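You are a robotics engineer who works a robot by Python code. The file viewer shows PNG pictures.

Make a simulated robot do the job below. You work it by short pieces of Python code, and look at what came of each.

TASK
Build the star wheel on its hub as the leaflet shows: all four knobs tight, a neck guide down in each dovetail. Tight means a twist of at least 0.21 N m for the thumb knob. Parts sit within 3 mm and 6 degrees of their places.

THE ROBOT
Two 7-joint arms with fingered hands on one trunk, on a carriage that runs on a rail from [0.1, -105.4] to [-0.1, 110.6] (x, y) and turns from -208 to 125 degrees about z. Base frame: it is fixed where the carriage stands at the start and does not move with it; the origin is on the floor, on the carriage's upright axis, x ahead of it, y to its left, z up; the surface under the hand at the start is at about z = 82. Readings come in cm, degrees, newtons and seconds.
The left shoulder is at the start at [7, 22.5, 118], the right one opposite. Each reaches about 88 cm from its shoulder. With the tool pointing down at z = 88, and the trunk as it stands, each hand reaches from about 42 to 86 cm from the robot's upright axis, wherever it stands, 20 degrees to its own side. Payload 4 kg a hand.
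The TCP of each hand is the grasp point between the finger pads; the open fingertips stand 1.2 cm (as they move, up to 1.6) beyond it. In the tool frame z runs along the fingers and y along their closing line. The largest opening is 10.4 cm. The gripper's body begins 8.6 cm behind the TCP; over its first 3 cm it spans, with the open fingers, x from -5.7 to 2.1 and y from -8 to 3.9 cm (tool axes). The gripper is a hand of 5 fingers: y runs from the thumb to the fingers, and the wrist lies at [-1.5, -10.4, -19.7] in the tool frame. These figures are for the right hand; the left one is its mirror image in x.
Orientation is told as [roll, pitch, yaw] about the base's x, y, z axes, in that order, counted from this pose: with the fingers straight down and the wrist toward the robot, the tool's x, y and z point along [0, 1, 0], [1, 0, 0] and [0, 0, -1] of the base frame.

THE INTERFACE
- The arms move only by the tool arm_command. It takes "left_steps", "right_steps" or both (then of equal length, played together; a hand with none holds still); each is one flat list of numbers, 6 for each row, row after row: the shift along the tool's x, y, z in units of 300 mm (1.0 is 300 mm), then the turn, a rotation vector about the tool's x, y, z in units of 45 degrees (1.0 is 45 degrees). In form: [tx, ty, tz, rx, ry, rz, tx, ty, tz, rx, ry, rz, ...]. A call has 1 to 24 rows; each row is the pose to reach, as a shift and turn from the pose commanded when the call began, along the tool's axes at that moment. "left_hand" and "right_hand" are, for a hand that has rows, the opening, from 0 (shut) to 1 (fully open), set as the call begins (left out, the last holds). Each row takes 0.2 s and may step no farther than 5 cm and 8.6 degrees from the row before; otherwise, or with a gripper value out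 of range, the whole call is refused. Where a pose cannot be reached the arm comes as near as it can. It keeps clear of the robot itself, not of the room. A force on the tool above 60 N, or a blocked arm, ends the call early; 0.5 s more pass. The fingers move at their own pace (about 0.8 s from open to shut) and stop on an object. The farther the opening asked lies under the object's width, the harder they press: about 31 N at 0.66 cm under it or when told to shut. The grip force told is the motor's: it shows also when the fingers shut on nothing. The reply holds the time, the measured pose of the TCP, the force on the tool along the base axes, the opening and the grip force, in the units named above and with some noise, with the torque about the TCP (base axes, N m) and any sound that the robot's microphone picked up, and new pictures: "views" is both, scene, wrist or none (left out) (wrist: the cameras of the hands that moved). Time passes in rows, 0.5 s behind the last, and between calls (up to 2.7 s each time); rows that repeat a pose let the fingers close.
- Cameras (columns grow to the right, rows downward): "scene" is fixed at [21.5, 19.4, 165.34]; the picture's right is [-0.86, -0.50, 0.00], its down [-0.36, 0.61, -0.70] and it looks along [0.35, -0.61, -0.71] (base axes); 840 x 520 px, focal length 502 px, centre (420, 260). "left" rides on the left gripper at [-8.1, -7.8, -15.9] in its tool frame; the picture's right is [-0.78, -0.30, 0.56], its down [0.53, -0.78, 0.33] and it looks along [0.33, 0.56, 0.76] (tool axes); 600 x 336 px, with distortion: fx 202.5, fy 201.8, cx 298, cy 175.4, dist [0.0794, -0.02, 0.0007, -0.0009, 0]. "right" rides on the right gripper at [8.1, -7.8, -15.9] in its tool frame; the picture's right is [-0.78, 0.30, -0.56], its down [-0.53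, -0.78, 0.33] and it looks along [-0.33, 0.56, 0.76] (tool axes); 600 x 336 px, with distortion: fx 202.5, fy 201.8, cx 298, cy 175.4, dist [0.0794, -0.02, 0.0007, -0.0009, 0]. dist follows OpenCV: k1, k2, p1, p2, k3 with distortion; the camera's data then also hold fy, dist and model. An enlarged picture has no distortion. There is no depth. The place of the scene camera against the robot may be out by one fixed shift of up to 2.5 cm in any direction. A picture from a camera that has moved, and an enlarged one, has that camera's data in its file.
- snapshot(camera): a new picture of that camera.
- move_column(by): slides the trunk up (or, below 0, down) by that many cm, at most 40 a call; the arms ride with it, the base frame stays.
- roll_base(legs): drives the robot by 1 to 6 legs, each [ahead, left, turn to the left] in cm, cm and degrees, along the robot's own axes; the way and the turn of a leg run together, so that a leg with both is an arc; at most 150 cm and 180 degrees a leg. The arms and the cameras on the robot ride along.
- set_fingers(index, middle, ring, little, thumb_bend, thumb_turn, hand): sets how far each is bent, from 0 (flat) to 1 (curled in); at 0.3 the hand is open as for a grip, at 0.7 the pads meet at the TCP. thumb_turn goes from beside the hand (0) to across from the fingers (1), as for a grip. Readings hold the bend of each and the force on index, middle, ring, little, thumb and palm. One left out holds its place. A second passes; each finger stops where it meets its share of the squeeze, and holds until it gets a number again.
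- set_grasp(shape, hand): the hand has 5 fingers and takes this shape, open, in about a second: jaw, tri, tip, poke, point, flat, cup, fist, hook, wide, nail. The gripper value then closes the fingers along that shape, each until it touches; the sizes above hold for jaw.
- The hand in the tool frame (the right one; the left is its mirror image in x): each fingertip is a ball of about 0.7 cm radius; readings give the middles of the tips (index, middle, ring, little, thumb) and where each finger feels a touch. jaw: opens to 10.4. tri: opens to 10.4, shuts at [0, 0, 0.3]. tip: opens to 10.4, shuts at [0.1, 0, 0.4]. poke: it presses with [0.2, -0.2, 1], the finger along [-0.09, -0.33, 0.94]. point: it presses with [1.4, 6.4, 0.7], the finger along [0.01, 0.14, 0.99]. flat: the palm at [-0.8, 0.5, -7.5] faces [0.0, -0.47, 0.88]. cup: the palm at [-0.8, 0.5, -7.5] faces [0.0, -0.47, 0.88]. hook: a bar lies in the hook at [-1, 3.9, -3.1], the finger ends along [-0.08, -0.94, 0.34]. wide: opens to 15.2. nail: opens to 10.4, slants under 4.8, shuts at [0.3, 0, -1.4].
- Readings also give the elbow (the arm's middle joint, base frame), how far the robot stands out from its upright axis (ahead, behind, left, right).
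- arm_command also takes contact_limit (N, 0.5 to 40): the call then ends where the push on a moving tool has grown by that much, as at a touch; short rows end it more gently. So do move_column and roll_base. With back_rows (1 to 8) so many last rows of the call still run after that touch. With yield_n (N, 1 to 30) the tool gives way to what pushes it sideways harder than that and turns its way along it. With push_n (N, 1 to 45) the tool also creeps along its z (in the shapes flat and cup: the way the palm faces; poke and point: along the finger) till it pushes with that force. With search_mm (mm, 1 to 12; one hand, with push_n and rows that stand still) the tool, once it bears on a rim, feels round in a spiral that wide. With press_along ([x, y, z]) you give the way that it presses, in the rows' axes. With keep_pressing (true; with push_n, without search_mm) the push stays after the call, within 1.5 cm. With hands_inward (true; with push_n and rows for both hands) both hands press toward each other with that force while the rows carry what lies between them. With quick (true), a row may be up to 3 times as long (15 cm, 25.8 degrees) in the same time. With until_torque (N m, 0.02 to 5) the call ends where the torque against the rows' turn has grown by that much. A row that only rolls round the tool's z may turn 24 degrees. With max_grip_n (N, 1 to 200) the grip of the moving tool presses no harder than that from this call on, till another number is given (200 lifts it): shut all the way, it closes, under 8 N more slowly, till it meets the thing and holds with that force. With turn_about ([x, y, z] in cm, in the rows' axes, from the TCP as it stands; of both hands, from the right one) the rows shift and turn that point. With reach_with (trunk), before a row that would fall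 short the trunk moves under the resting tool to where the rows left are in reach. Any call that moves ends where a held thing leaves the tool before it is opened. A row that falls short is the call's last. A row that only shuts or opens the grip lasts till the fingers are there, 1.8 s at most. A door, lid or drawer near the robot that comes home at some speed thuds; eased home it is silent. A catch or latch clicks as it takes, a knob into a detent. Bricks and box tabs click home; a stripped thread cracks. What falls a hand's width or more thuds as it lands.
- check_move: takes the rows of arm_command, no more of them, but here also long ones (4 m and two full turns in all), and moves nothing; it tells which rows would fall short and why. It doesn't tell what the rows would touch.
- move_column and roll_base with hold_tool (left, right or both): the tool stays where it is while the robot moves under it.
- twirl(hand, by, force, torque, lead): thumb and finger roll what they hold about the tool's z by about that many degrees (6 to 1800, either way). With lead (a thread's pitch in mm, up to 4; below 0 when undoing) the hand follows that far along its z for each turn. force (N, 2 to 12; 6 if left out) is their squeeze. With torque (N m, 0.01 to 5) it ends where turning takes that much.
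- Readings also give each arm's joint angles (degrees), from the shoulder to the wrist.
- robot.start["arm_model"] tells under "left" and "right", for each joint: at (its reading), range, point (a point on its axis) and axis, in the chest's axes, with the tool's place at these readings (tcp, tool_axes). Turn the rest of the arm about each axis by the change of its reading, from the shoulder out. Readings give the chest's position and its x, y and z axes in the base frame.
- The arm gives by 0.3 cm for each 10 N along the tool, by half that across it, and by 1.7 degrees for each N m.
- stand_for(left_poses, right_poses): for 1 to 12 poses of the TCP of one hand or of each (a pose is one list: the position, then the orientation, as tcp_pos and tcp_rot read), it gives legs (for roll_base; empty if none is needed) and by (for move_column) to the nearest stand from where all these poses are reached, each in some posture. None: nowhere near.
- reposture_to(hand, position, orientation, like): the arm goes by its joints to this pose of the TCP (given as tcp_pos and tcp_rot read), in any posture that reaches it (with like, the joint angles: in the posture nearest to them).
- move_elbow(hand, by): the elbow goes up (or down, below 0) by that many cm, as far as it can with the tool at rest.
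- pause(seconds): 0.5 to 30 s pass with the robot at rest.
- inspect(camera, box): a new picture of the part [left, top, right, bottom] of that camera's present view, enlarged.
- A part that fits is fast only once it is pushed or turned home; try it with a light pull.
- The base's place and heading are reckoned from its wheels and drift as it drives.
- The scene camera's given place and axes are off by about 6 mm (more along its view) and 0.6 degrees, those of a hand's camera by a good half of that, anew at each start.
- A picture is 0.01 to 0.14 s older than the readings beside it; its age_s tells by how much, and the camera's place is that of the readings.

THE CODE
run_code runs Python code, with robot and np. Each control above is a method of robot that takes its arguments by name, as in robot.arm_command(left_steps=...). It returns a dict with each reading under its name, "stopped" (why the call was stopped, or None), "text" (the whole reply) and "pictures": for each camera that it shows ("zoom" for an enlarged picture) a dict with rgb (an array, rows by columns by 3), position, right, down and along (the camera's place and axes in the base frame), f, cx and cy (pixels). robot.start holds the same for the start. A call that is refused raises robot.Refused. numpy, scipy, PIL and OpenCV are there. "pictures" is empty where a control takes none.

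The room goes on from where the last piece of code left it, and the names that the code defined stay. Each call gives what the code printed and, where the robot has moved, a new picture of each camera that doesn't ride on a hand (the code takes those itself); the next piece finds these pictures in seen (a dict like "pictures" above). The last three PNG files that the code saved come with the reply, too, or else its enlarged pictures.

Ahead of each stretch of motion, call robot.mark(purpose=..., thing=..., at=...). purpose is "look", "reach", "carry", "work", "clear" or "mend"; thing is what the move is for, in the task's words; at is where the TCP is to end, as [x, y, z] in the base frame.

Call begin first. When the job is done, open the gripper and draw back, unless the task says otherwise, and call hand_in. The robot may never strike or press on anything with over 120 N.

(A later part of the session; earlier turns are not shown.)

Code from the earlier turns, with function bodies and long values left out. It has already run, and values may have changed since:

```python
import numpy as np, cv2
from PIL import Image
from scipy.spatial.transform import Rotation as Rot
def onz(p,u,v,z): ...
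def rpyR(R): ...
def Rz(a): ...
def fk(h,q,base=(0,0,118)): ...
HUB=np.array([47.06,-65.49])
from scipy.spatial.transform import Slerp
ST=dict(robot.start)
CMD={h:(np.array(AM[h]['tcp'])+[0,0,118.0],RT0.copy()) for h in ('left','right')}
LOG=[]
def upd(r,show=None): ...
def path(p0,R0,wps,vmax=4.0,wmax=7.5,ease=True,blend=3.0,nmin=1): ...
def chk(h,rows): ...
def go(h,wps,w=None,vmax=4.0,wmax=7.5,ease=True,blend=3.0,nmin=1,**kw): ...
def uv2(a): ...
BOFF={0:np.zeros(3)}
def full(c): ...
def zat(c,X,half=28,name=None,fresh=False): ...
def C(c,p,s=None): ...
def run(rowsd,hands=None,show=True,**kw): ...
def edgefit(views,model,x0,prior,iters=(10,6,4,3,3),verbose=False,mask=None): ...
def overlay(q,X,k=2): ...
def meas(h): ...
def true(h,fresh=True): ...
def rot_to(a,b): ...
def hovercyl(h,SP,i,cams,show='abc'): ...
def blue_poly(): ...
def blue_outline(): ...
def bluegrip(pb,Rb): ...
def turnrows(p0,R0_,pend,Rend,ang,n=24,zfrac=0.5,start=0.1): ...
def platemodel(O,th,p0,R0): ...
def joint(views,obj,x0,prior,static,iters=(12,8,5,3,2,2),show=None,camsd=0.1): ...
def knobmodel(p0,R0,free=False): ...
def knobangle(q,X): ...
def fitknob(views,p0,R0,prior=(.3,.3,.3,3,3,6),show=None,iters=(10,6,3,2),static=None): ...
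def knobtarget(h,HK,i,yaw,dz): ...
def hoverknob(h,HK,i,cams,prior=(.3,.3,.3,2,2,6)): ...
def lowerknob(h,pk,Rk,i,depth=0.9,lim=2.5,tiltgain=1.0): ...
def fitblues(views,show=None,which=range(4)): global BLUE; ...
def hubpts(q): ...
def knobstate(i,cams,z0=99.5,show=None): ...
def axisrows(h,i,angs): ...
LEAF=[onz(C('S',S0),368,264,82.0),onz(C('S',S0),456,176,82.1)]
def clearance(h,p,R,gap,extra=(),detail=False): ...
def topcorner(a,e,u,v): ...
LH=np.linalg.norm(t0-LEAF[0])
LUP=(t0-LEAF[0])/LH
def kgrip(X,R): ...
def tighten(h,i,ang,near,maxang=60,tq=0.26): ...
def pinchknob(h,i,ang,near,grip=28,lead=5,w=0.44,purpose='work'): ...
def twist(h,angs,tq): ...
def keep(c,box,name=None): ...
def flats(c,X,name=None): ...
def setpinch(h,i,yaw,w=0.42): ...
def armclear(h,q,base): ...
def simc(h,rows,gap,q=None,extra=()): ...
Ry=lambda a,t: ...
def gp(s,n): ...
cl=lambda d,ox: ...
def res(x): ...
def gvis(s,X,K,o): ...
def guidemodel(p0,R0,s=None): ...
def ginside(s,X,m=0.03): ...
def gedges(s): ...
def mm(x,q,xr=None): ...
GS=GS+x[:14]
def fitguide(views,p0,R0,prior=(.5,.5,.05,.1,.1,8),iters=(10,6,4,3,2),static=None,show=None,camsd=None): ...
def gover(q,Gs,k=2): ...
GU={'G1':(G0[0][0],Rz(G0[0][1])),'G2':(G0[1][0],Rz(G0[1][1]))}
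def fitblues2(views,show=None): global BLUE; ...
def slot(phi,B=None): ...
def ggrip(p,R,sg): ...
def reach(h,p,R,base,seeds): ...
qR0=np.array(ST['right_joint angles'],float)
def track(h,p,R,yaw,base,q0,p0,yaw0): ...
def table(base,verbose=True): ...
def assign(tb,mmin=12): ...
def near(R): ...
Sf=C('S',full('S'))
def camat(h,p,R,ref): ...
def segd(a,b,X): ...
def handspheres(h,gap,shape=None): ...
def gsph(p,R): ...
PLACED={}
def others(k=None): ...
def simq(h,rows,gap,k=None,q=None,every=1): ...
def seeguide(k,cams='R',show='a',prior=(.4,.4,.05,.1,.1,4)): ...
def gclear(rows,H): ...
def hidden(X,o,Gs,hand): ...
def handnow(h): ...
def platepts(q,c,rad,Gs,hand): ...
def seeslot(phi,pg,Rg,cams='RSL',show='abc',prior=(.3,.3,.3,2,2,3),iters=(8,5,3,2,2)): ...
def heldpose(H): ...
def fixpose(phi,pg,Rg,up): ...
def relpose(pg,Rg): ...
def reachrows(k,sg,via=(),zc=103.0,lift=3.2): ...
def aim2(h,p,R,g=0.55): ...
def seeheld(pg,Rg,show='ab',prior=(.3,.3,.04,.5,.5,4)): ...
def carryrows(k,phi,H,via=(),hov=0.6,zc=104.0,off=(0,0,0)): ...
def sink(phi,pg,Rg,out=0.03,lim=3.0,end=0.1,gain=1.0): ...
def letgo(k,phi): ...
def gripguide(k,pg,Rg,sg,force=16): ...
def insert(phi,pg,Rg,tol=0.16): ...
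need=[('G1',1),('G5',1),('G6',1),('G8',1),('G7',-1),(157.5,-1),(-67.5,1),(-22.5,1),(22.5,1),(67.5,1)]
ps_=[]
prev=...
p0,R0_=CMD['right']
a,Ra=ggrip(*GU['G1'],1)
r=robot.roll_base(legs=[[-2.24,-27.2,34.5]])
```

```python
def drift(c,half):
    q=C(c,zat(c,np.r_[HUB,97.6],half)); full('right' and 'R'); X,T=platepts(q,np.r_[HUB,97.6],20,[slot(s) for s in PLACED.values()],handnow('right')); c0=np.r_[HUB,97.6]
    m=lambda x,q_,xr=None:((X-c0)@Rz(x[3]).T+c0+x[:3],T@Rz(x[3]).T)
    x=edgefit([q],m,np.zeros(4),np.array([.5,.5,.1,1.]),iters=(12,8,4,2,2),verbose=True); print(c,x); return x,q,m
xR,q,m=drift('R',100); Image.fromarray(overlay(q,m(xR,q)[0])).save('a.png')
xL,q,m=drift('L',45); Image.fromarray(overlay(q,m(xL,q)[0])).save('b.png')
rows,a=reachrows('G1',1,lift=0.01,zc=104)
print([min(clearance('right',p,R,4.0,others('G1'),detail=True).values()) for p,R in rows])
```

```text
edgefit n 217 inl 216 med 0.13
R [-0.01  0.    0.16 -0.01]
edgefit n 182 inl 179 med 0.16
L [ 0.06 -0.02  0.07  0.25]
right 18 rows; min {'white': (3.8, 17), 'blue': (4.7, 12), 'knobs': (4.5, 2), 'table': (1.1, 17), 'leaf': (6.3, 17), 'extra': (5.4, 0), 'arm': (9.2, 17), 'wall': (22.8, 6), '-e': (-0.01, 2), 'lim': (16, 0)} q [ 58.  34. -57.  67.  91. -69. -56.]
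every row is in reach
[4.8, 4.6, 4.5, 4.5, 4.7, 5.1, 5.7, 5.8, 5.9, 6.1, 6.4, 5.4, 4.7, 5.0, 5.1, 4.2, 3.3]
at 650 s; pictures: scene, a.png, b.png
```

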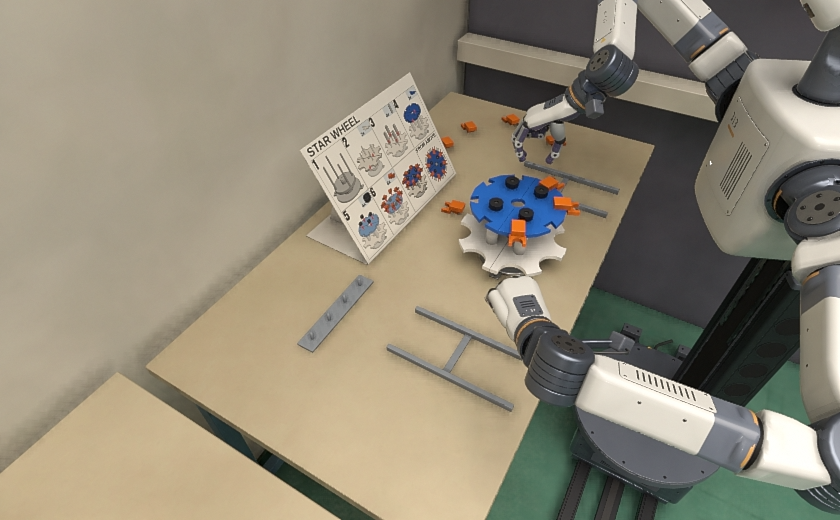

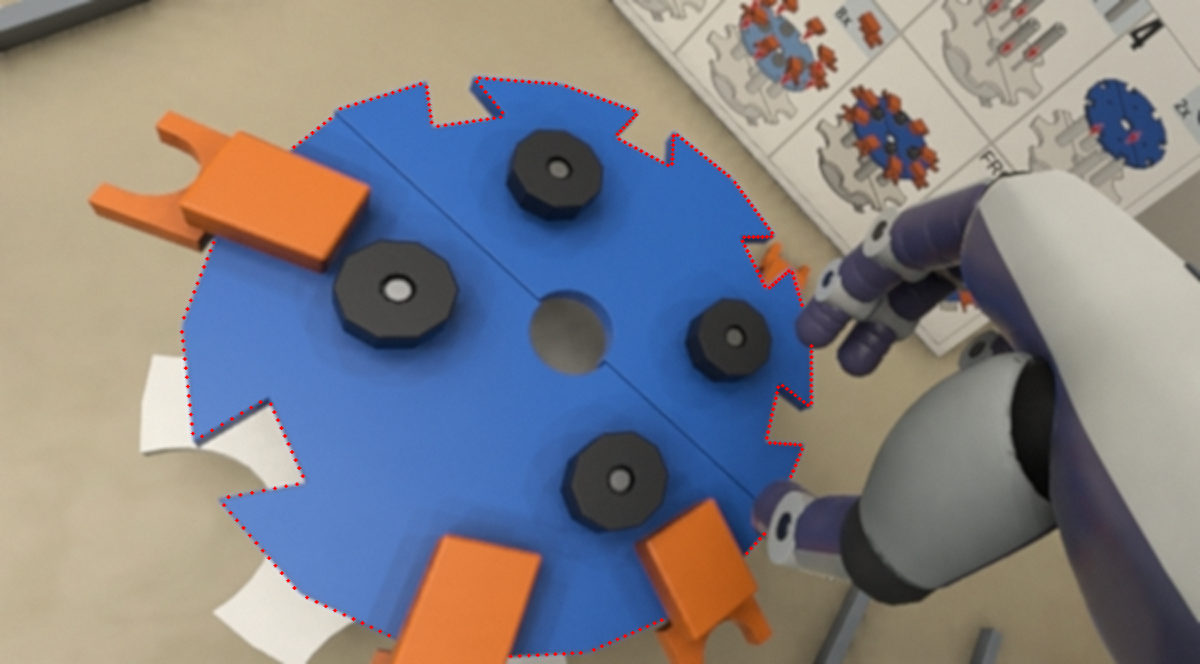

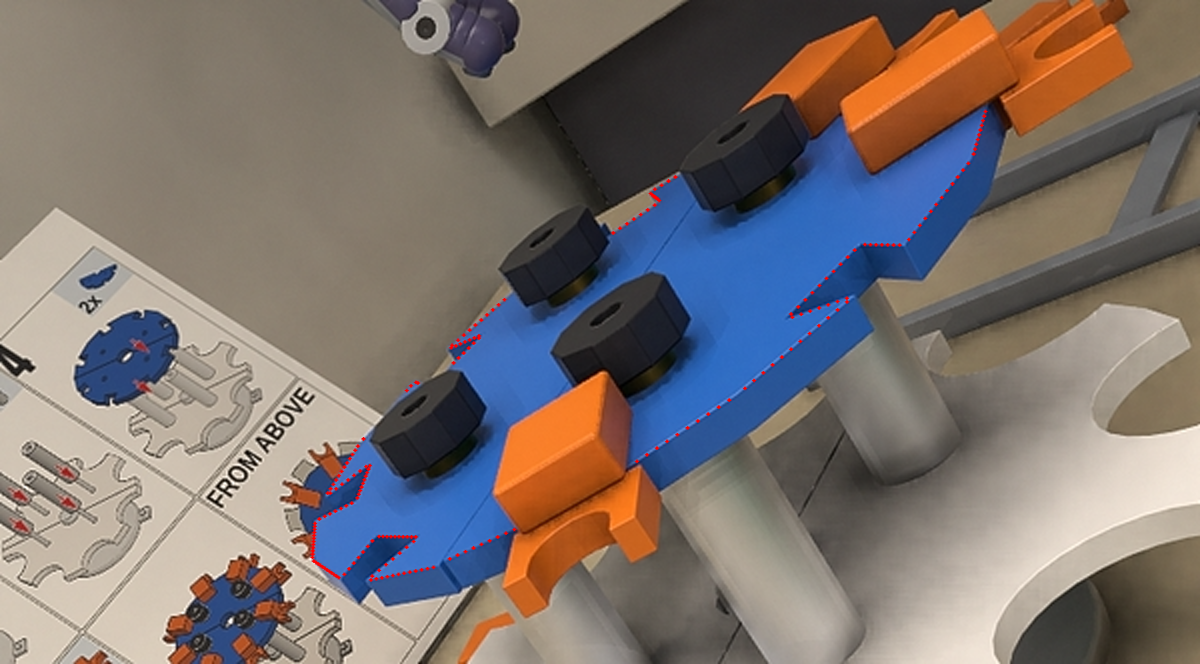

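```python
r=run({'right':rows})
pg,Rg=seeguide('G1',prior=(.4,.4,.03,.1,.1,4)); pt,Rt=true('right'); print(pt,rpyR(Rt),'err',ggrip(pg,Rg,1)[0]-pt,'meas-CMD',meas('right')[0]-CMD['right'][0])
```

```text
t=654.1 stop=None right: pos [65.14, -72.46, 86.51] rot [-0.1, -0.2, 98.7] F [-0.7, 0.5, -0.6] T [-0.05, 0.0, -0.01] w 4.13 g 0.0 ff [0.1, 0.1, 0.1, 0.0, 0.0, 0.1]
   q [83.6, 38.9, -100.4, 69.7, 123.2, -51.4, -60.4] elbow [48.44, -106.6, 114.7] chest [0.11, -80.64, 118.18]
  EXTRA: ["right joints allow a turn about the tool's z of: [30.0, -60.0]"]
edgefit n 33 inl 32 med 0.16
  shifts [[0.0, -0.0, 0.0]]
G1 [ 66.73 -72.65  82.07] [ 0.01 -0.    8.38] moved [ 0.05 -0.03  0.  ]
[ 64.84 -72.53  86.64] [-0.09 -0.24 98.64] err [ 0.24 -0.26 -2.33] meas-CMD [0.1  0.32 0.01]
at 654 s; pictures: scene, a.png
```

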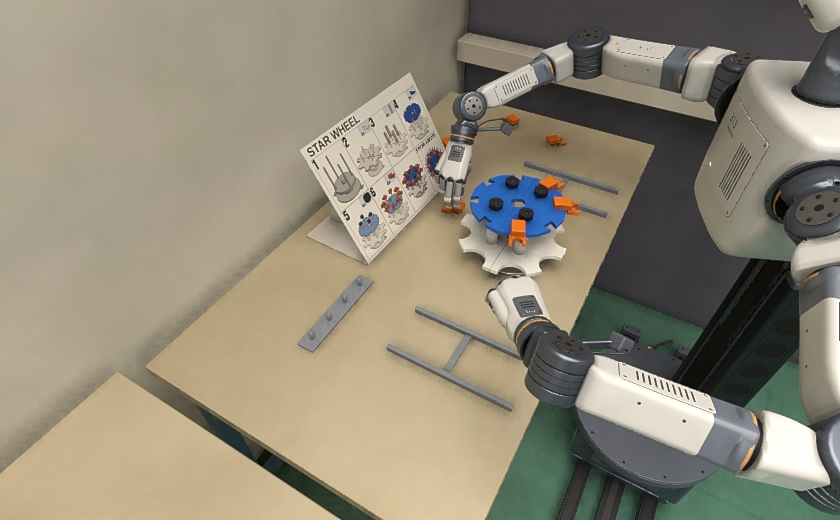

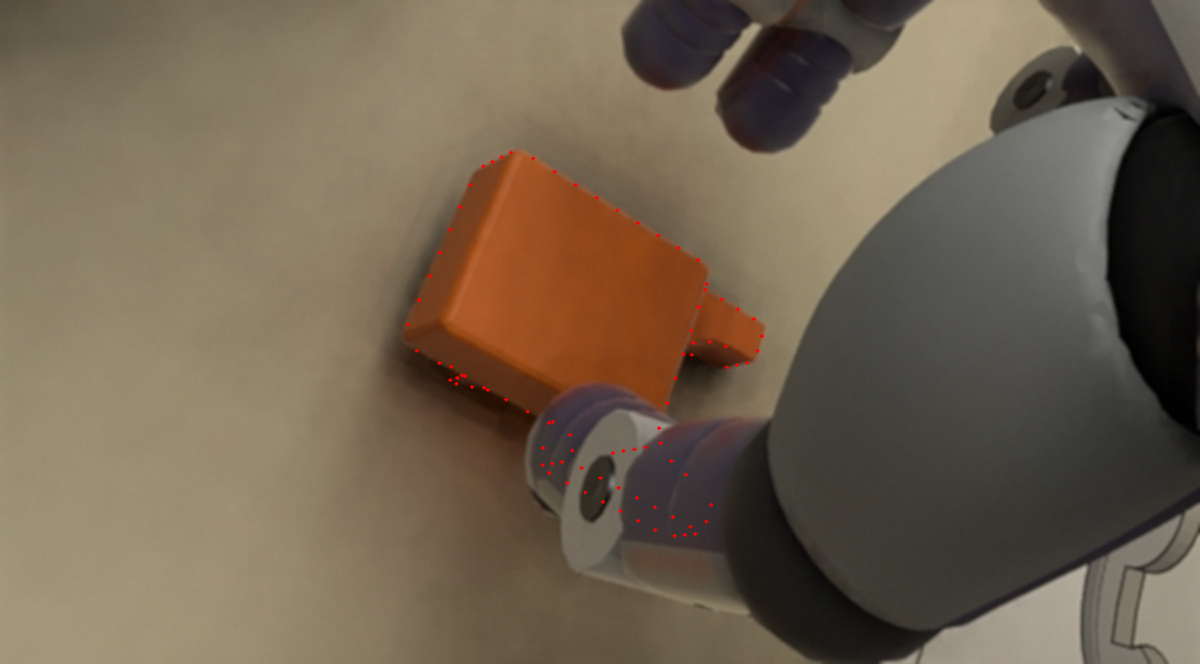

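```python
HG=gripguide('G1',pg,Rg,1); phi=67.5
rows=carryrows('G1',phi,HG,hov=0.75,off=uv2(phi)*0.25)
```

```text
t=655.5 stop=None right: pos [65.29, -72.87, 84.24] rot [0.2, 0.5, 98.5] F [0.0, 0.3, 2.1] T [-0.02, -0.01, 0.04] w 4.13 g 0.1 ff [0.0, 0.1, 0.0, 0.1, 0.1, 0.0]
   q [82.1, 37.7, -101.9, 67.2, 124.4, -50.3, -62.7] elbow [48.31, -105.53, 113.59] chest [0.09, -80.64, 118.16]
  EXTRA: ["right joints allow a turn about the tool's z of: [30.0, -50.0]"]
grip err in tool [ 0.15  0.09 -0.06]
t=657.0 stop=None right: pos [65.28, -72.86, 84.26] rot [0.2, 0.5, 98.6] F [0.0, 0.3, 0.6] T [0.0, 0.0, -0.02] w 2.27 g 16.0 ff [7.0, 7.2, 0.0, 0.1, 14.4, 0.1]
   q [82.1, 37.7, -101.9, 67.3, 124.4, -50.2, -62.7] elbow [48.31, -105.53, 113.59] chest [0.09, -80.64, 118.16]
  EXTRA: ["right joints allow a turn about the tool's z of: [30.0, -50.0]"]
[0.88, 1.7, 0.36] [-0.97, 1.67, 0.35] [0.04, -2.12, 0.27]
edgefit n 62 inl 60 med 0.17
[ 66.89 -72.85  82.08] [-0.11  0.01  7.65] in tool [-1.63 -0.23  2.23] scene shift [-0.   -0.03  0.01]
right 15 rows; min {'white': (4.6, 0), 'blue': (1.9, 14), 'knobs': (2.1, 14), 'table': (2.4, 0), 'leaf': (6.8, 0), 'extra': (2.8, 14), 'arm': (10.0, 0), 'wall': (28.8, 1), '-e': (-0.01, 3), 'lim': (13, 11)} q [  82.    5.  -67.   54.  107. -100.  -83.]
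guide [6.5, 6.2, 6.9, 6.9, 6.8, 7.6, 6.9, 5.0, 4.0, 3.8, 2.5, 2.8, 1.7, 0.9, 0.7]
every row is in reach
at 657 s; pictures: scene, a.png, b.png
```

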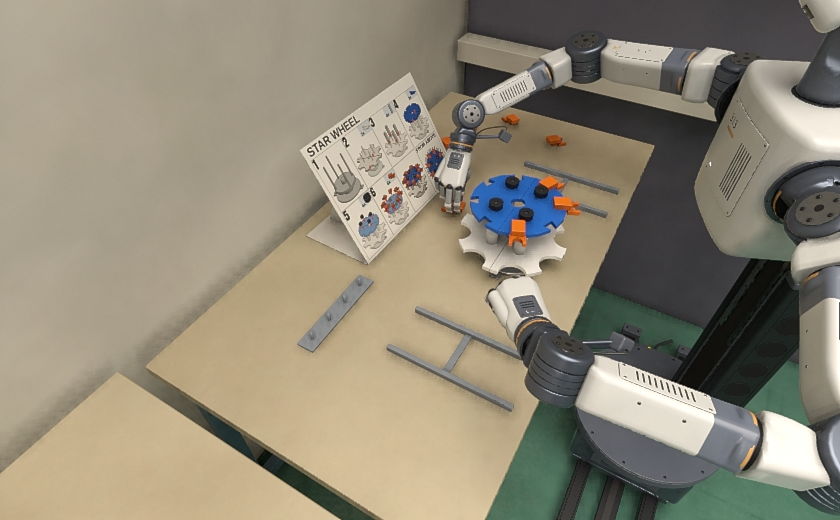

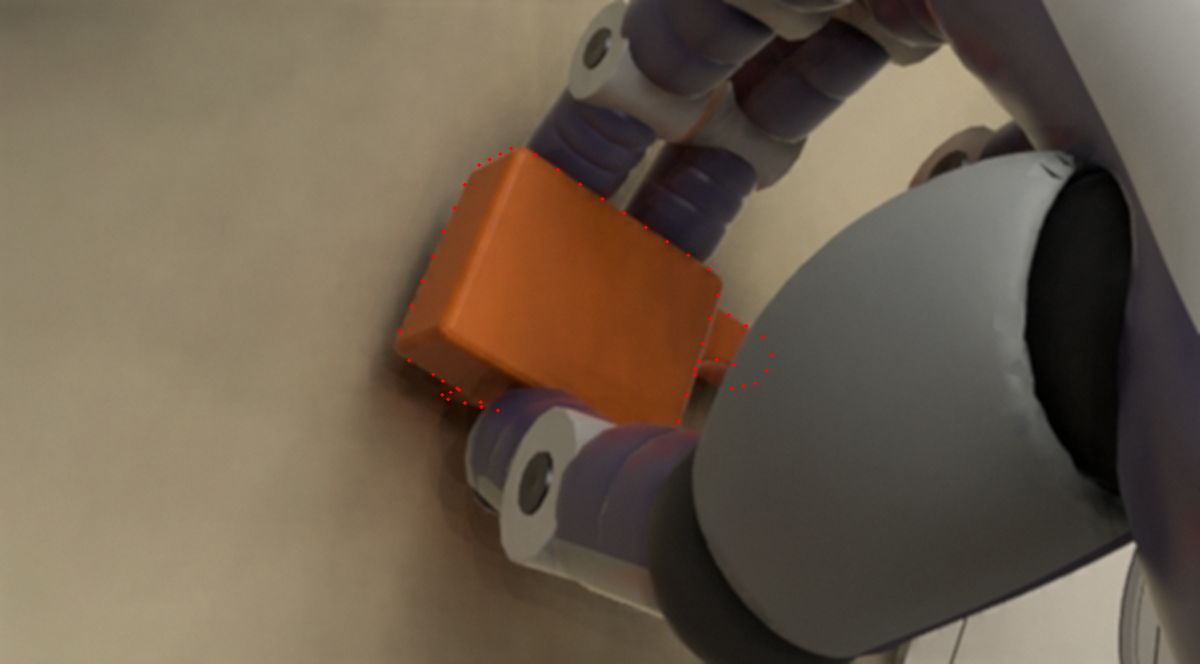

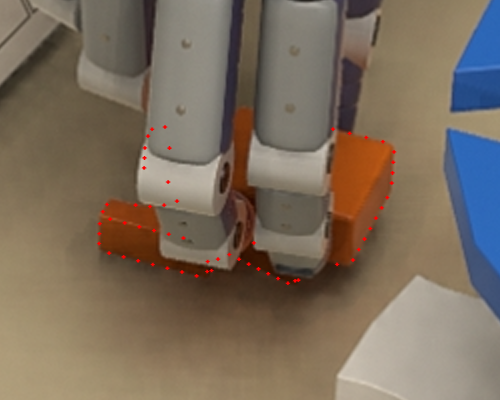

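```python
robot.mark(purpose='carry',thing='neck guide into its dovetail',at=list(map(float,ggrip(*slot(phi),1)[0])))
r=run({'right':rows})
pg,Rg=seeslot(phi,*heldpose(HG))
```

```text
t=660.5 stop=None right: pos [50.47, -56.27, 100.58] rot [0.1, 0.3, 157.6] F [-0.2, -0.1, 0.1] T [0.0, 0.0, 0.01] w 2.22 g 16.5 ff [7.0, 7.4, 0.0, 0.0, 14.5, 0.1]
   q [93.4, 7.4, -92.9, 54.2, 130.7, -89.1, -88.5] elbow [47.21, -88.19, 120.33] chest [0.07, -80.62, 118.25]
  EXTRA: ["right joints allow a turn about the tool's z of: [180.0, -40.0]"]
edgefit n 240 inl 232 med 0.19
  shifts [[0.04, -0.06, -0.04], [0.02, 0.01, 0.0], [0.01, 0.06, -0.01]]
slot 67.5 key off (out, side, up over seat) [0.38 0.27 1.85] turn [-0.55  0.59  0.53]
at 660 s; pictures: scene, a.png, b.png, c.png
```

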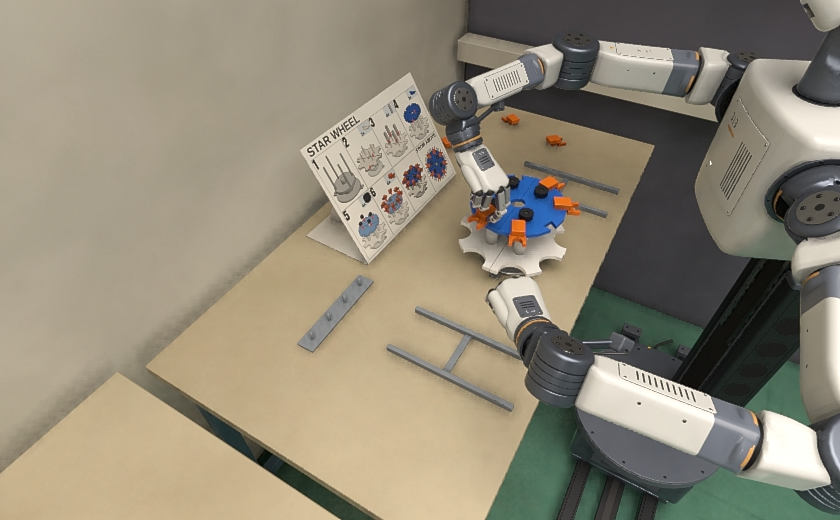

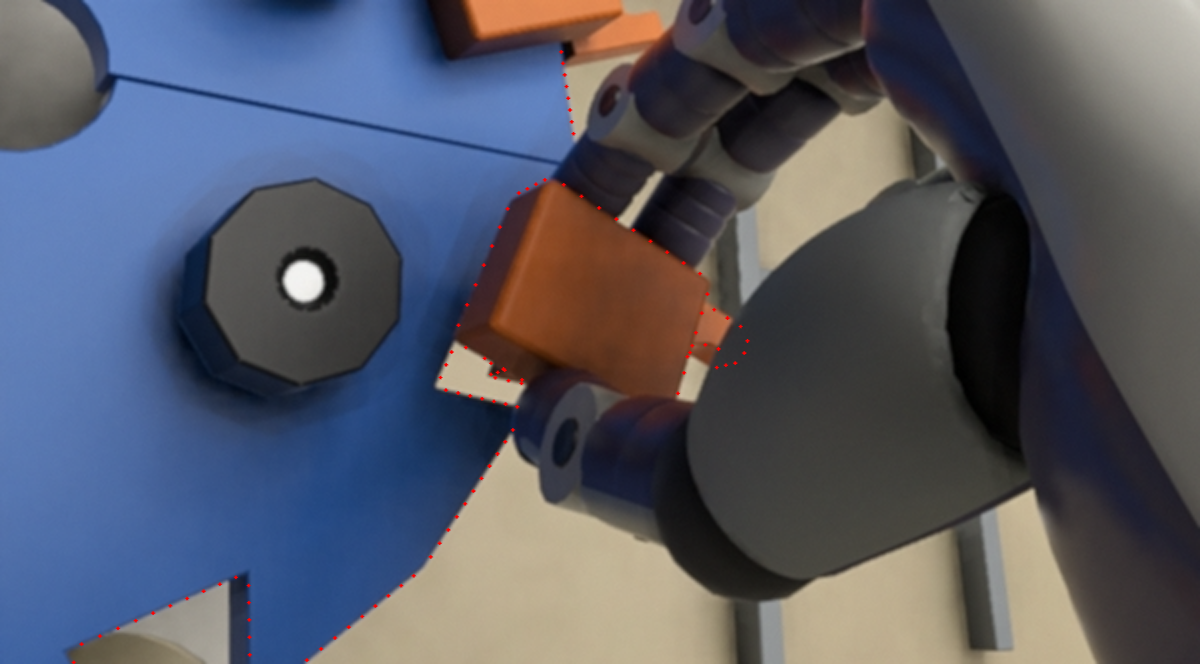

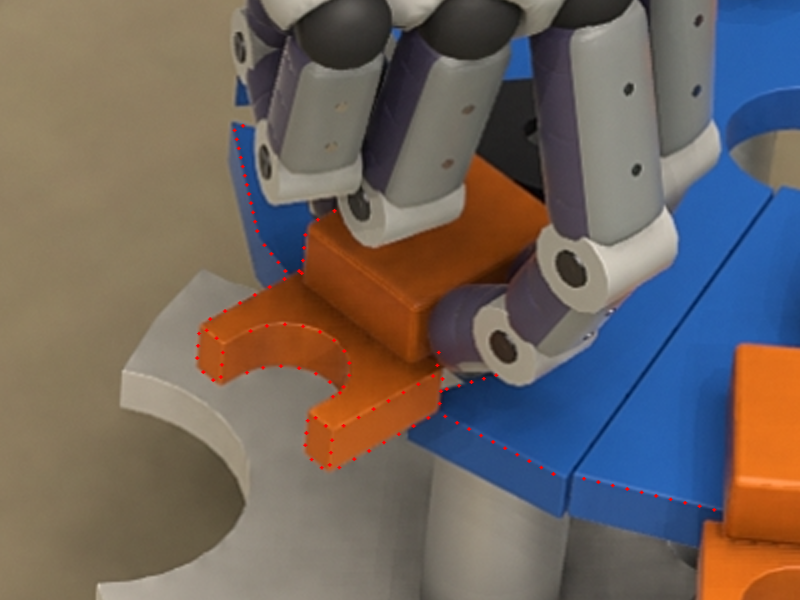

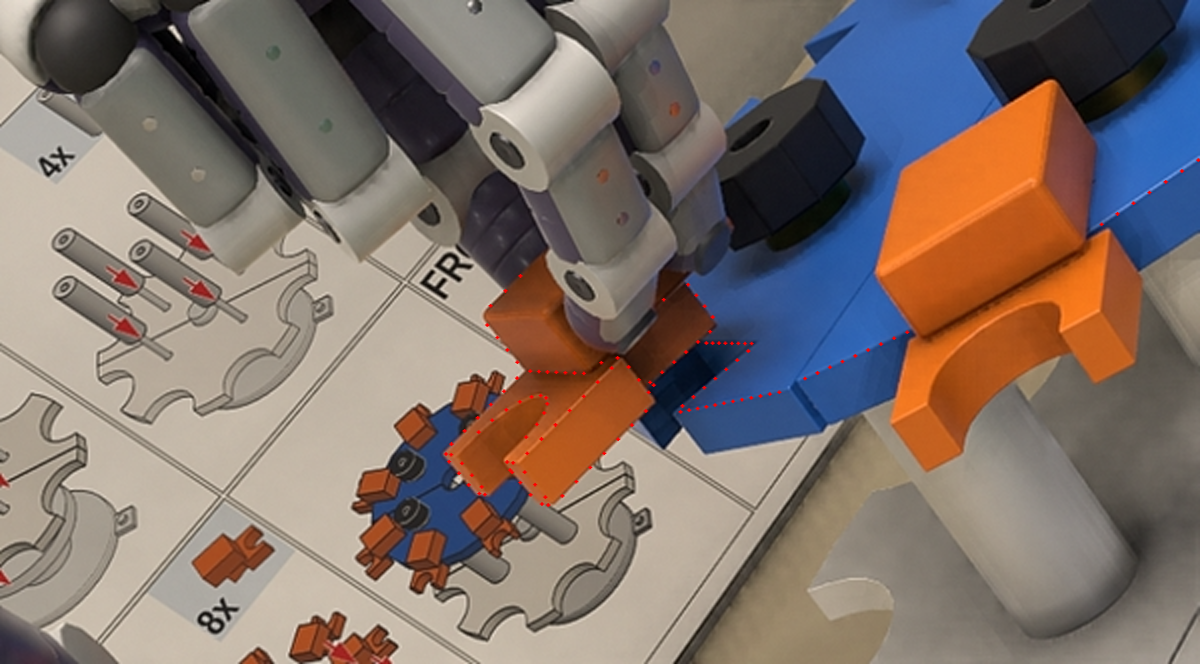

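```python
pg,Rg=insert(phi,pg,Rg)
```

```text
t=661.4 stop=None right: pos [50.6, -56.59, 99.96] rot [-0.2, -0.1, 157.1] F [-0.9, 0.4, 0.2] T [0.02, 0.01, -0.03] w 2.22 g 16.2 ff [7.0, 7.4, 0.0, 0.1, 14.5, 0.0]
   q [92.7, 8.7, -92.6, 55.6, 130.5, -88.2, -88.5] elbow [47.36, -88.71, 119.77] chest [0.09, -80.65, 118.25]
  EXTRA: ["right joints allow a turn about the tool's z of: [190.0, -50.0]"]
edgefit n 231 inl 224 med 0.24
  shifts [[-0.04, -0.13, -0.12], [0.02, 0.01, -0.0], [0.01, 0.05, -0.02]]
slot 67.5 key off (out, side, up over seat) [ 0.03 -0.02  1.34] turn [0.13 0.18 0.15]
t=663.4 stop=None right: pos [50.59, -56.59, 98.77] rot [-0.6, 0.0, 157.1] F [-0.4, 0.5, 0.4] T [0.0, 0.03, -0.01] w 1.85 g 15.7 ff [6.4, 7.9, 0.1, 0.0, 13.2, 0.0]
   q [91.7, 9.0, -93.7, 56.4, 130.2, -86.3, -89.2] elbow [47.97, -88.65, 119.52] chest [0.11, -80.7, 118.61]
  EXTRA: ["right joints allow a turn about the tool's z of: [80.0, -60.0]"]
edgefit n 191 inl 184 med 0.19
  shifts [[0.02, -0.0, -0.0], [-0.04, -0.0, -0.01], [-0.02, 0.01, -0.01]]
slot 67.5 key off (out, side, up over seat) [ 0.03 -0.04  0.15] turn [-2.32  0.43  1.14]
at 663 s; pictures: scene, a.png, b.png, c.png
```

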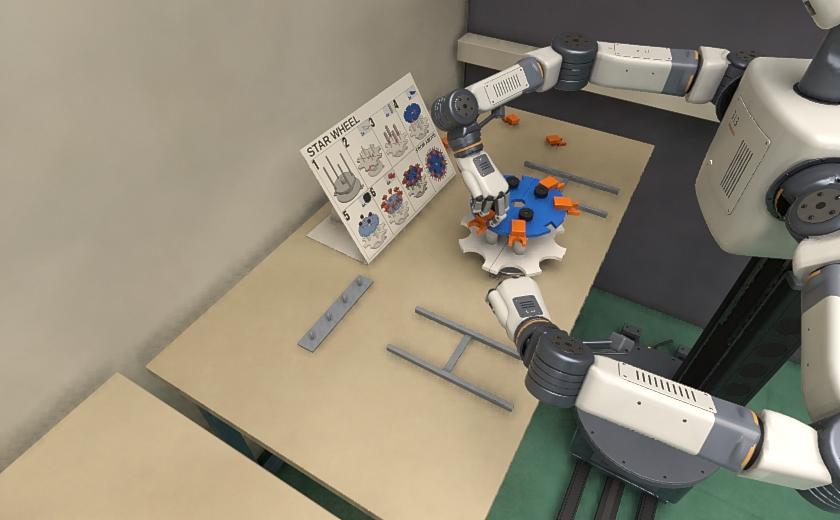

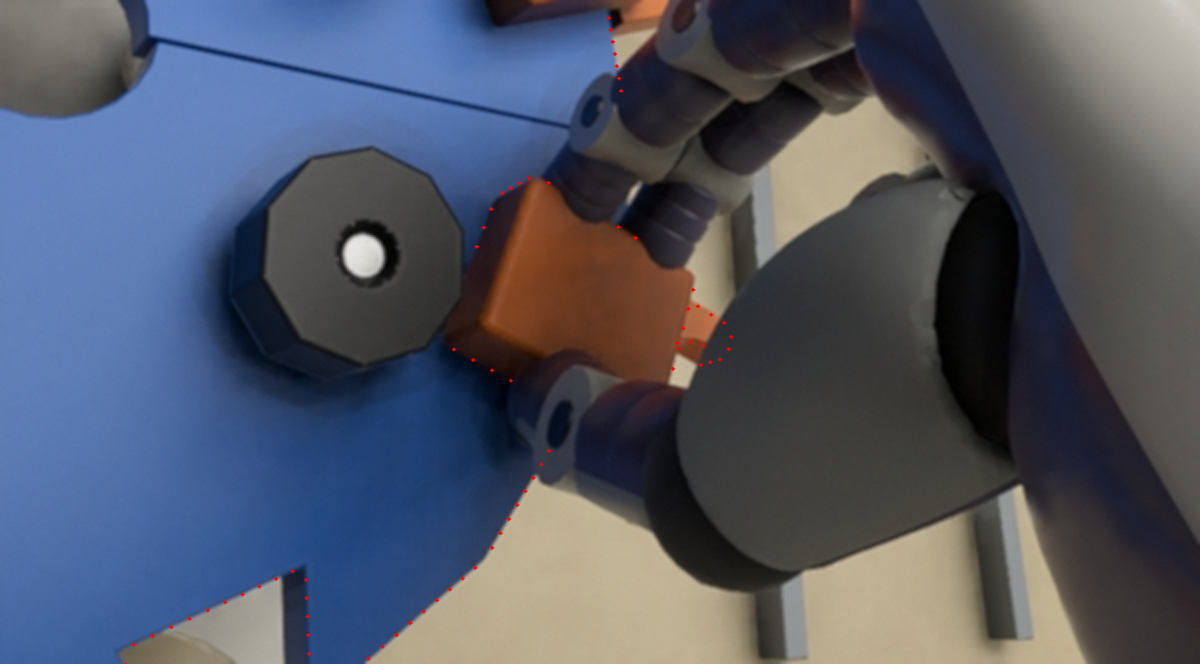

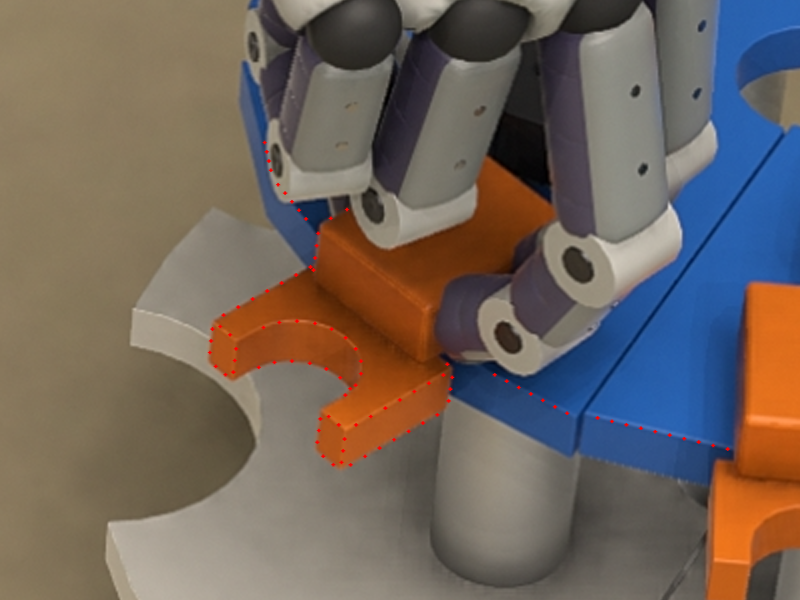

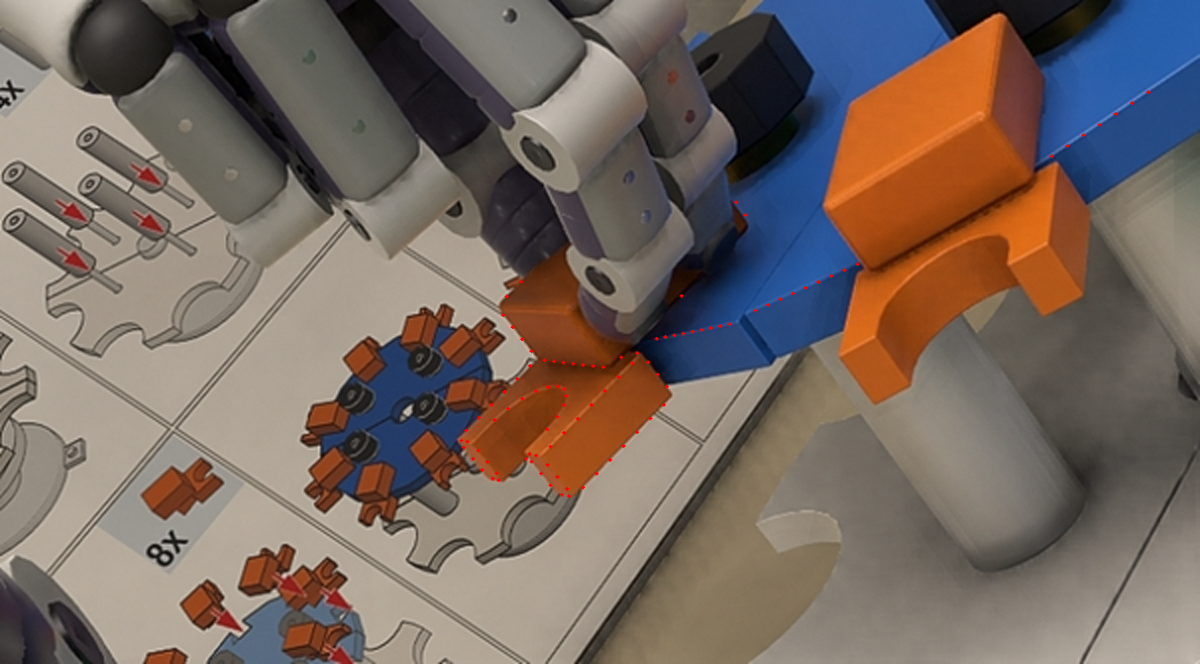

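```python
letgo('G1',phi)
rows,a=reachrows('G5',1,via=[((73,-96,97),0.95)])
print([min(clearance('right',p,R,4.0,others('G5'),detail=True).values()) for p,R in rows]); print([clearance('right',p,R,4.0,detail=True)['leaf'] for p,R in rows]); print(LEAF,LUP,LH)
```

```text
t=665.3 stop=None right: pos [50.58, -56.56, 99.14] rot [-0.6, 0.1, 157.1] F [-0.3, 0.9, -0.2] T [0.02, 0.01, -0.02] w 4.12 g 0.1 ff [0.0, 0.0, 0.0, 0.0, 0.0, 0.0]
   q [92.0, 9.1, -93.4, 56.5, 130.2, -86.7, -89.1] elbow [47.89, -88.96, 119.65] chest [0.12, -80.7, 118.61]
  EXTRA: ["right joints allow a turn about the tool's z of: [80.0, -50.0]"]
edgefit n 214 inl 203 med 0.19
  shifts [[-0.08, -0.12, -0.04], [-0.0, 0.01, -0.01], [-0.01, 0.04, -0.01]]
slot 67.5 key off (out, side, up over seat) [-0.03 -0.03  0.11] turn [-0.09 -0.1   0.71]
meas-CMD [-0.05  0.24 -0.02] [ 0.06 -0.09  0.19]
right 21 rows; min {'white': (11.4, 0), 'blue': (2.0, 0), 'knobs': (1.9, 2), 'table': (1.1, 20), 'leaf': (6.3, 16), 'extra': (1.4, 0), 'arm': (13.3, 0), 'wall': (16.2, 14), '-e': (-0.01, 3), 'lim': (21, 1)} q [ 59.  42. -40.  36.  83. -63. -53.]
every row is in reach
[1.4, 2.4, 1.9, 2.0, 3.1, 4.1, 4.2, 5.0, 6.4, 8.8, 11.8, 10.8, 8.6, 7.0, 7.2, 6.7, 6.3, 7.4, 4.8, 3.3]
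[25.4, 25.6, 24.5, 23.5, 22.5, 21.2, 19.9, 18.6, 16.9, 14.9, 12.9, 10.8, 8.6, 7.0, 7.2, 6.7, 6.3, 7.4, 7.8, 7.9]
[array([ 74.45, -45.53,  82.  ]), array([ 72.38, -86.6 ,  82.1 ])] [ 0.5  -0.02  0.87] 30.075940282956147
at 665 s; pictures: scene, a.png, b.png
```

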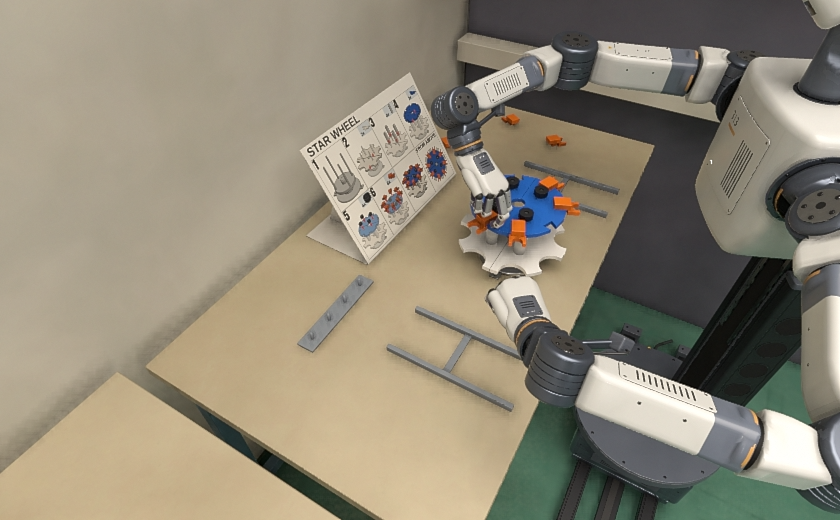

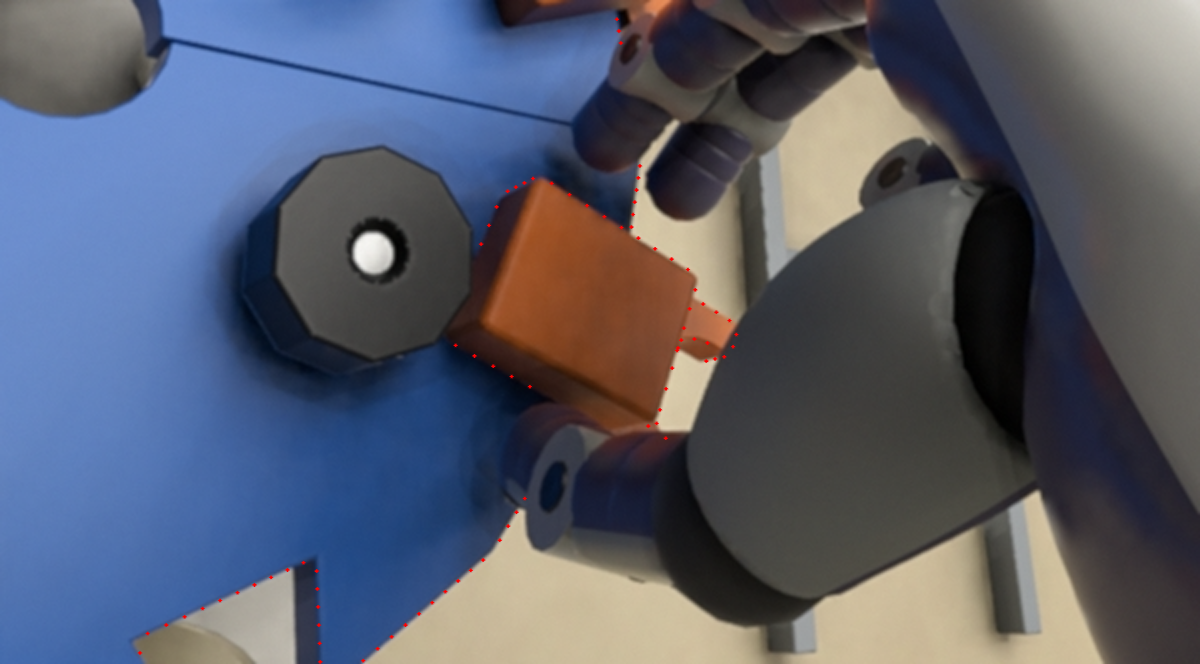

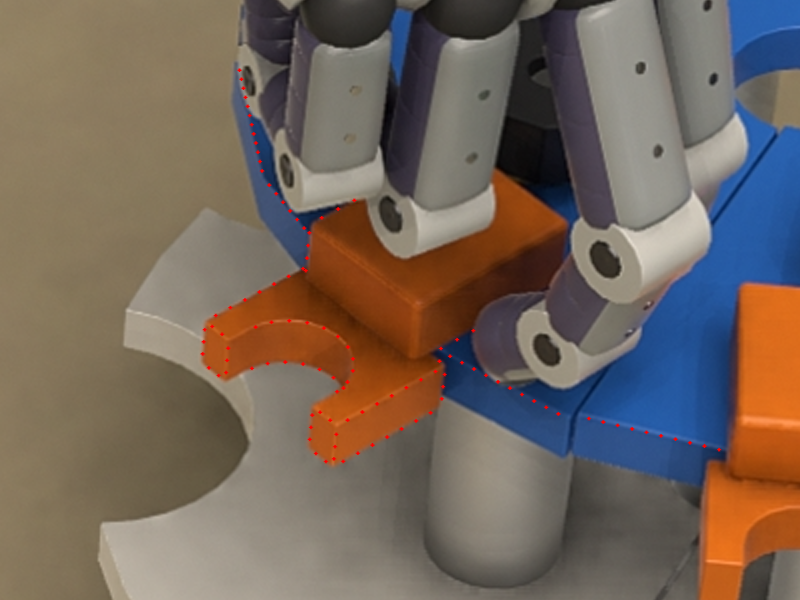

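```python
for uv in((452,92),(147,367),(654,146),(300,232)): print(uv,onz(Sf,*uv,82.06))
for k in('G5','G6','G8','G7'):
    p,R=ggrip(*GU[k],-1 if k=='G7' else 1); S=handspheres('right',4.1); X=S[:,:3]@R.T+p; print(k,(X[:,0]+S[:,3]).max().round(1),(X[:,1]-S[:,3]).min().round(1))
z=zat('S',np.array([86,-112,86.]),70,'a.png')
```

```text
(452, 92) [  96.5  -130.25   82.06]
(147, 367) [96.19 -0.5  82.06]
(654, 146) [  27.25 -129.98   82.06]
(300, 232) [ 95.59 -46.25  82.06]
G5 88.0 -112.7
G6 85.8 -123.9
G8 76.1 -135.3
G7 67.6 -130.4
at 665 s; pictures: a.png
```

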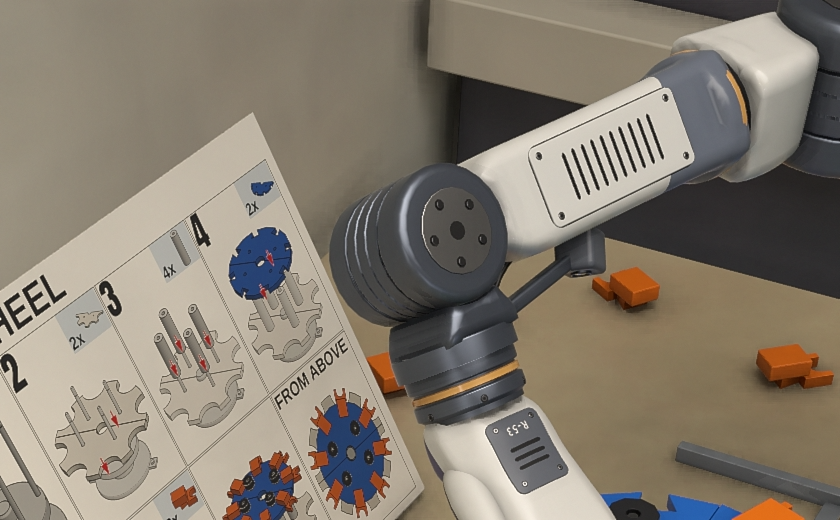

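```python
robot.mark(purpose='reach',thing='fifth neck guide',at=list(map(float,a)))
r=run({'right':rows})
pg,Rg=seeguide('G5',prior=(.4,.4,.03,.1,.1,4)); pt,Rt=true('right'); print(pt,rpyR(Rt),'err',ggrip(pg,Rg,1)[0]-pt,'meas-CMD',meas('right')[0]-CMD['right'][0])
RW=full('R'); Image.fromarray(RW['rgb']).save('b.png')
```

```text
t=669.7 stop=None right: pos [81.86, -98.68, 86.49] rot [-0.2, 0.2, 53.1] F [0.8, -0.2, 0.6] T [-0.01, 0.0, -0.01] w 4.12 g 0.0 ff [0.0, 0.0, 0.0, 0.1, 0.1, 0.1]
   q [81.6, 49.3, -101.1, 39.7, 131.0, -49.5, -56.0] elbow [45.97, -112.23, 114.26] chest [0.07, -80.6, 118.21]
  EXTRA: ["right joints allow a turn about the tool's z of: [30.0, -10.0]"]
edgefit n 43 inl 43 med 0.23
  shifts [[-0.0, 0.0, 0.0]]
G5 [ 83.03 -99.47  82.13] [  0.    -0.02 -36.17] moved [-0.02  0.13  0.07]
[ 81.91 -98.68  86.53] [-0.11  0.19 53.02] err [-0.15  0.26 -2.16] meas-CMD [ 0.07 -0.15 -0.01]
at 670 s; pictures: scene, a.png, b.png
```

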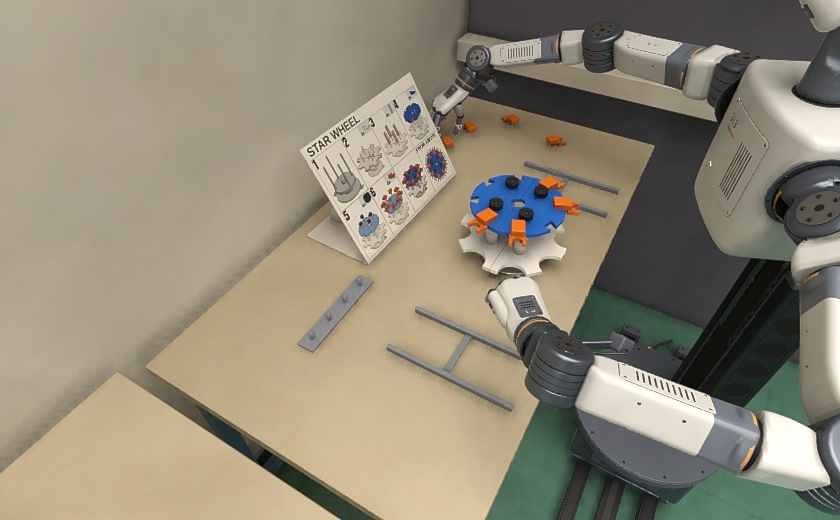

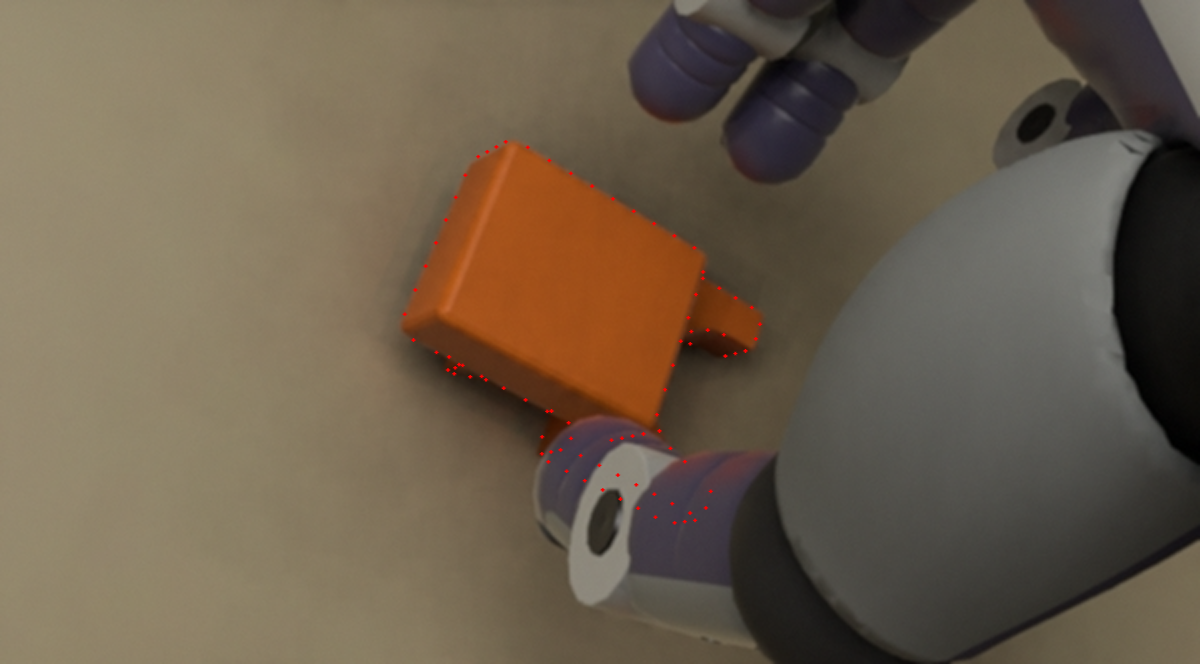

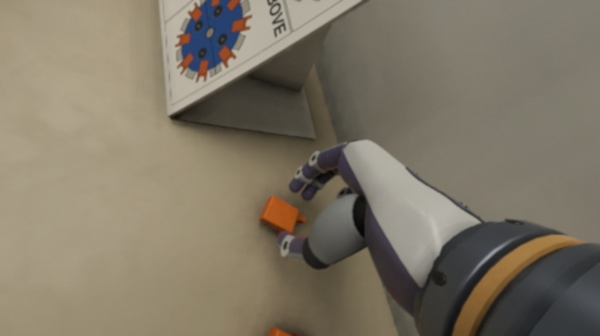

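```python
HG=gripguide('G5',pg,Rg,1); phi=22.5
def carryrows(k,phi,H,pre=(),hov=0.7,zc=104.0,off=(0,0,0),lift=6):
    ps,Rs=slot(phi); Rt=Rs@H[1].T; tg=(ps+[0,0,GS[2]+hov]-Rt@H[0]+off,Rt); p0,R0_=CMD['right']; o=uv2(phi)
    sl=Slerp([0,1],Rot.from_matrix([R0_,tg[1]])); f=lambda s:sl(s).as_matrix(); p1=np.array(pre[-1][0],float) if pre else p0
    d=tg[0]-p1; d[2]=0; L=np.linalg.norm(d); d/=L; rad=np.linalg.norm(p1[:2]-HUB); go_=np.clip(rad-19,0,L*0.7)
    wps=[(p0+[0,0,lift],R0_)]+[(np.array(v,float),f(s)) for v,s in pre]+[(np.r_[(p1+d*go_)[:2],zc],f(0.55))]+[(np.r_[(tg[0]+o*0.8)[:2],tg[0][2]+2.8],tg[1]),tg]
    rows=path(p0,R0_,wps,vmax=3.9,wmax=7.5,blend=2.8)
    rows=rows[:-1]+[((rows[-2][0]+3*rows[-1][0])/4,tg[1]),rows[-1]]
    simq('right',rows,2.4,k); print('guide',gclear(rows,H)); print(chk('right',rows).split('\n')[0]); return rows
rows=carryrows('G5',phi,HG,pre=[((72,-95,96),0.1)],lift=4)
print([clearance('right',p,R,2.4,detail=True)['leaf'] for p,R in rows])
```

```text
t=670.9 stop=None right: pos [81.74, -98.49, 84.31] rot [0.3, 0.1, 53.5] F [-0.9, -0.2, -0.3] T [-0.01, 0.02, 0.03] w 4.12 g 0.0 ff [0.0, 0.1, 0.1, 0.0, 0.0, 0.0]
   q [78.5, 48.1, -99.2, 37.5, 132.1, -49.2, -58.6] elbow [46.2, -111.87, 112.58] chest [0.08, -80.61, 118.2]
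  EXTRA: ["right joints allow a turn about the tool's z of: [20.0, -10.0]"]
grip err in tool [-0.15  0.03 -0.  ]
t=672.7 stop=None right: pos [81.75, -98.52, 84.31] rot [0.3, 0.1, 53.5] F [-0.3, 0.0, 0.4] T [-0.01, -0.03, -0.01] w 2.3 g 16.1 ff [6.9, 7.1, 0.1, 0.0, 14.1, 0.0]
   q [78.5, 48.1, -99.2, 37.6, 132.1, -49.1, -58.5] elbow [46.28, -111.76, 113.33] chest [0.08, -80.61, 118.2]
  EXTRA: ["right joints allow a turn about the tool's z of: [20.0, -10.0]"]
[0.95, 1.7, 0.34] [-0.93, 1.74, 0.37] [0.02, -2.08, 0.24]
edgefit n 48 inl 46 med 0.15
[ 82.85 -99.61  82.13] [ -0.07   0.01 -36.13] in tool [-1.73 -0.26  2.26] scene shift [0.1  0.   0.04]
right 19 rows; min {'white': (11.3, 18), 'blue': (1.9, 18), 'knobs': (1.4, 18), 'table': (2.6, 0), 'leaf': (6.3, 2), 'extra': (2.6, 18), 'arm': (12.0, 18), 'wall': (15.7, 5), '-e': (-0.01, 2), 'lim': (34, 14)} q [ 76.  25. -62.  79.  96. -79. -40.]
guide [33.3, 32.4, 30.3, 28.0, 25.8, 23.5, 21.1, 18.1, 15.1, 12.4, 10.1, 7.9, 6.0, 4.5, 3.8, 3.4, 2.1, 1.0, 0.7]
every row is in reach
[7.8, 7.2, 6.3, 6.3, 7.3, 7.7, 8.2, 9.8, 11.9, 14.1, 16.3, 18.0, 19.4, 20.7, 22.1, 23.4, 23.8, 23.5, 23.4]
at 673 s; pictures: scene, a.png, b.png
```

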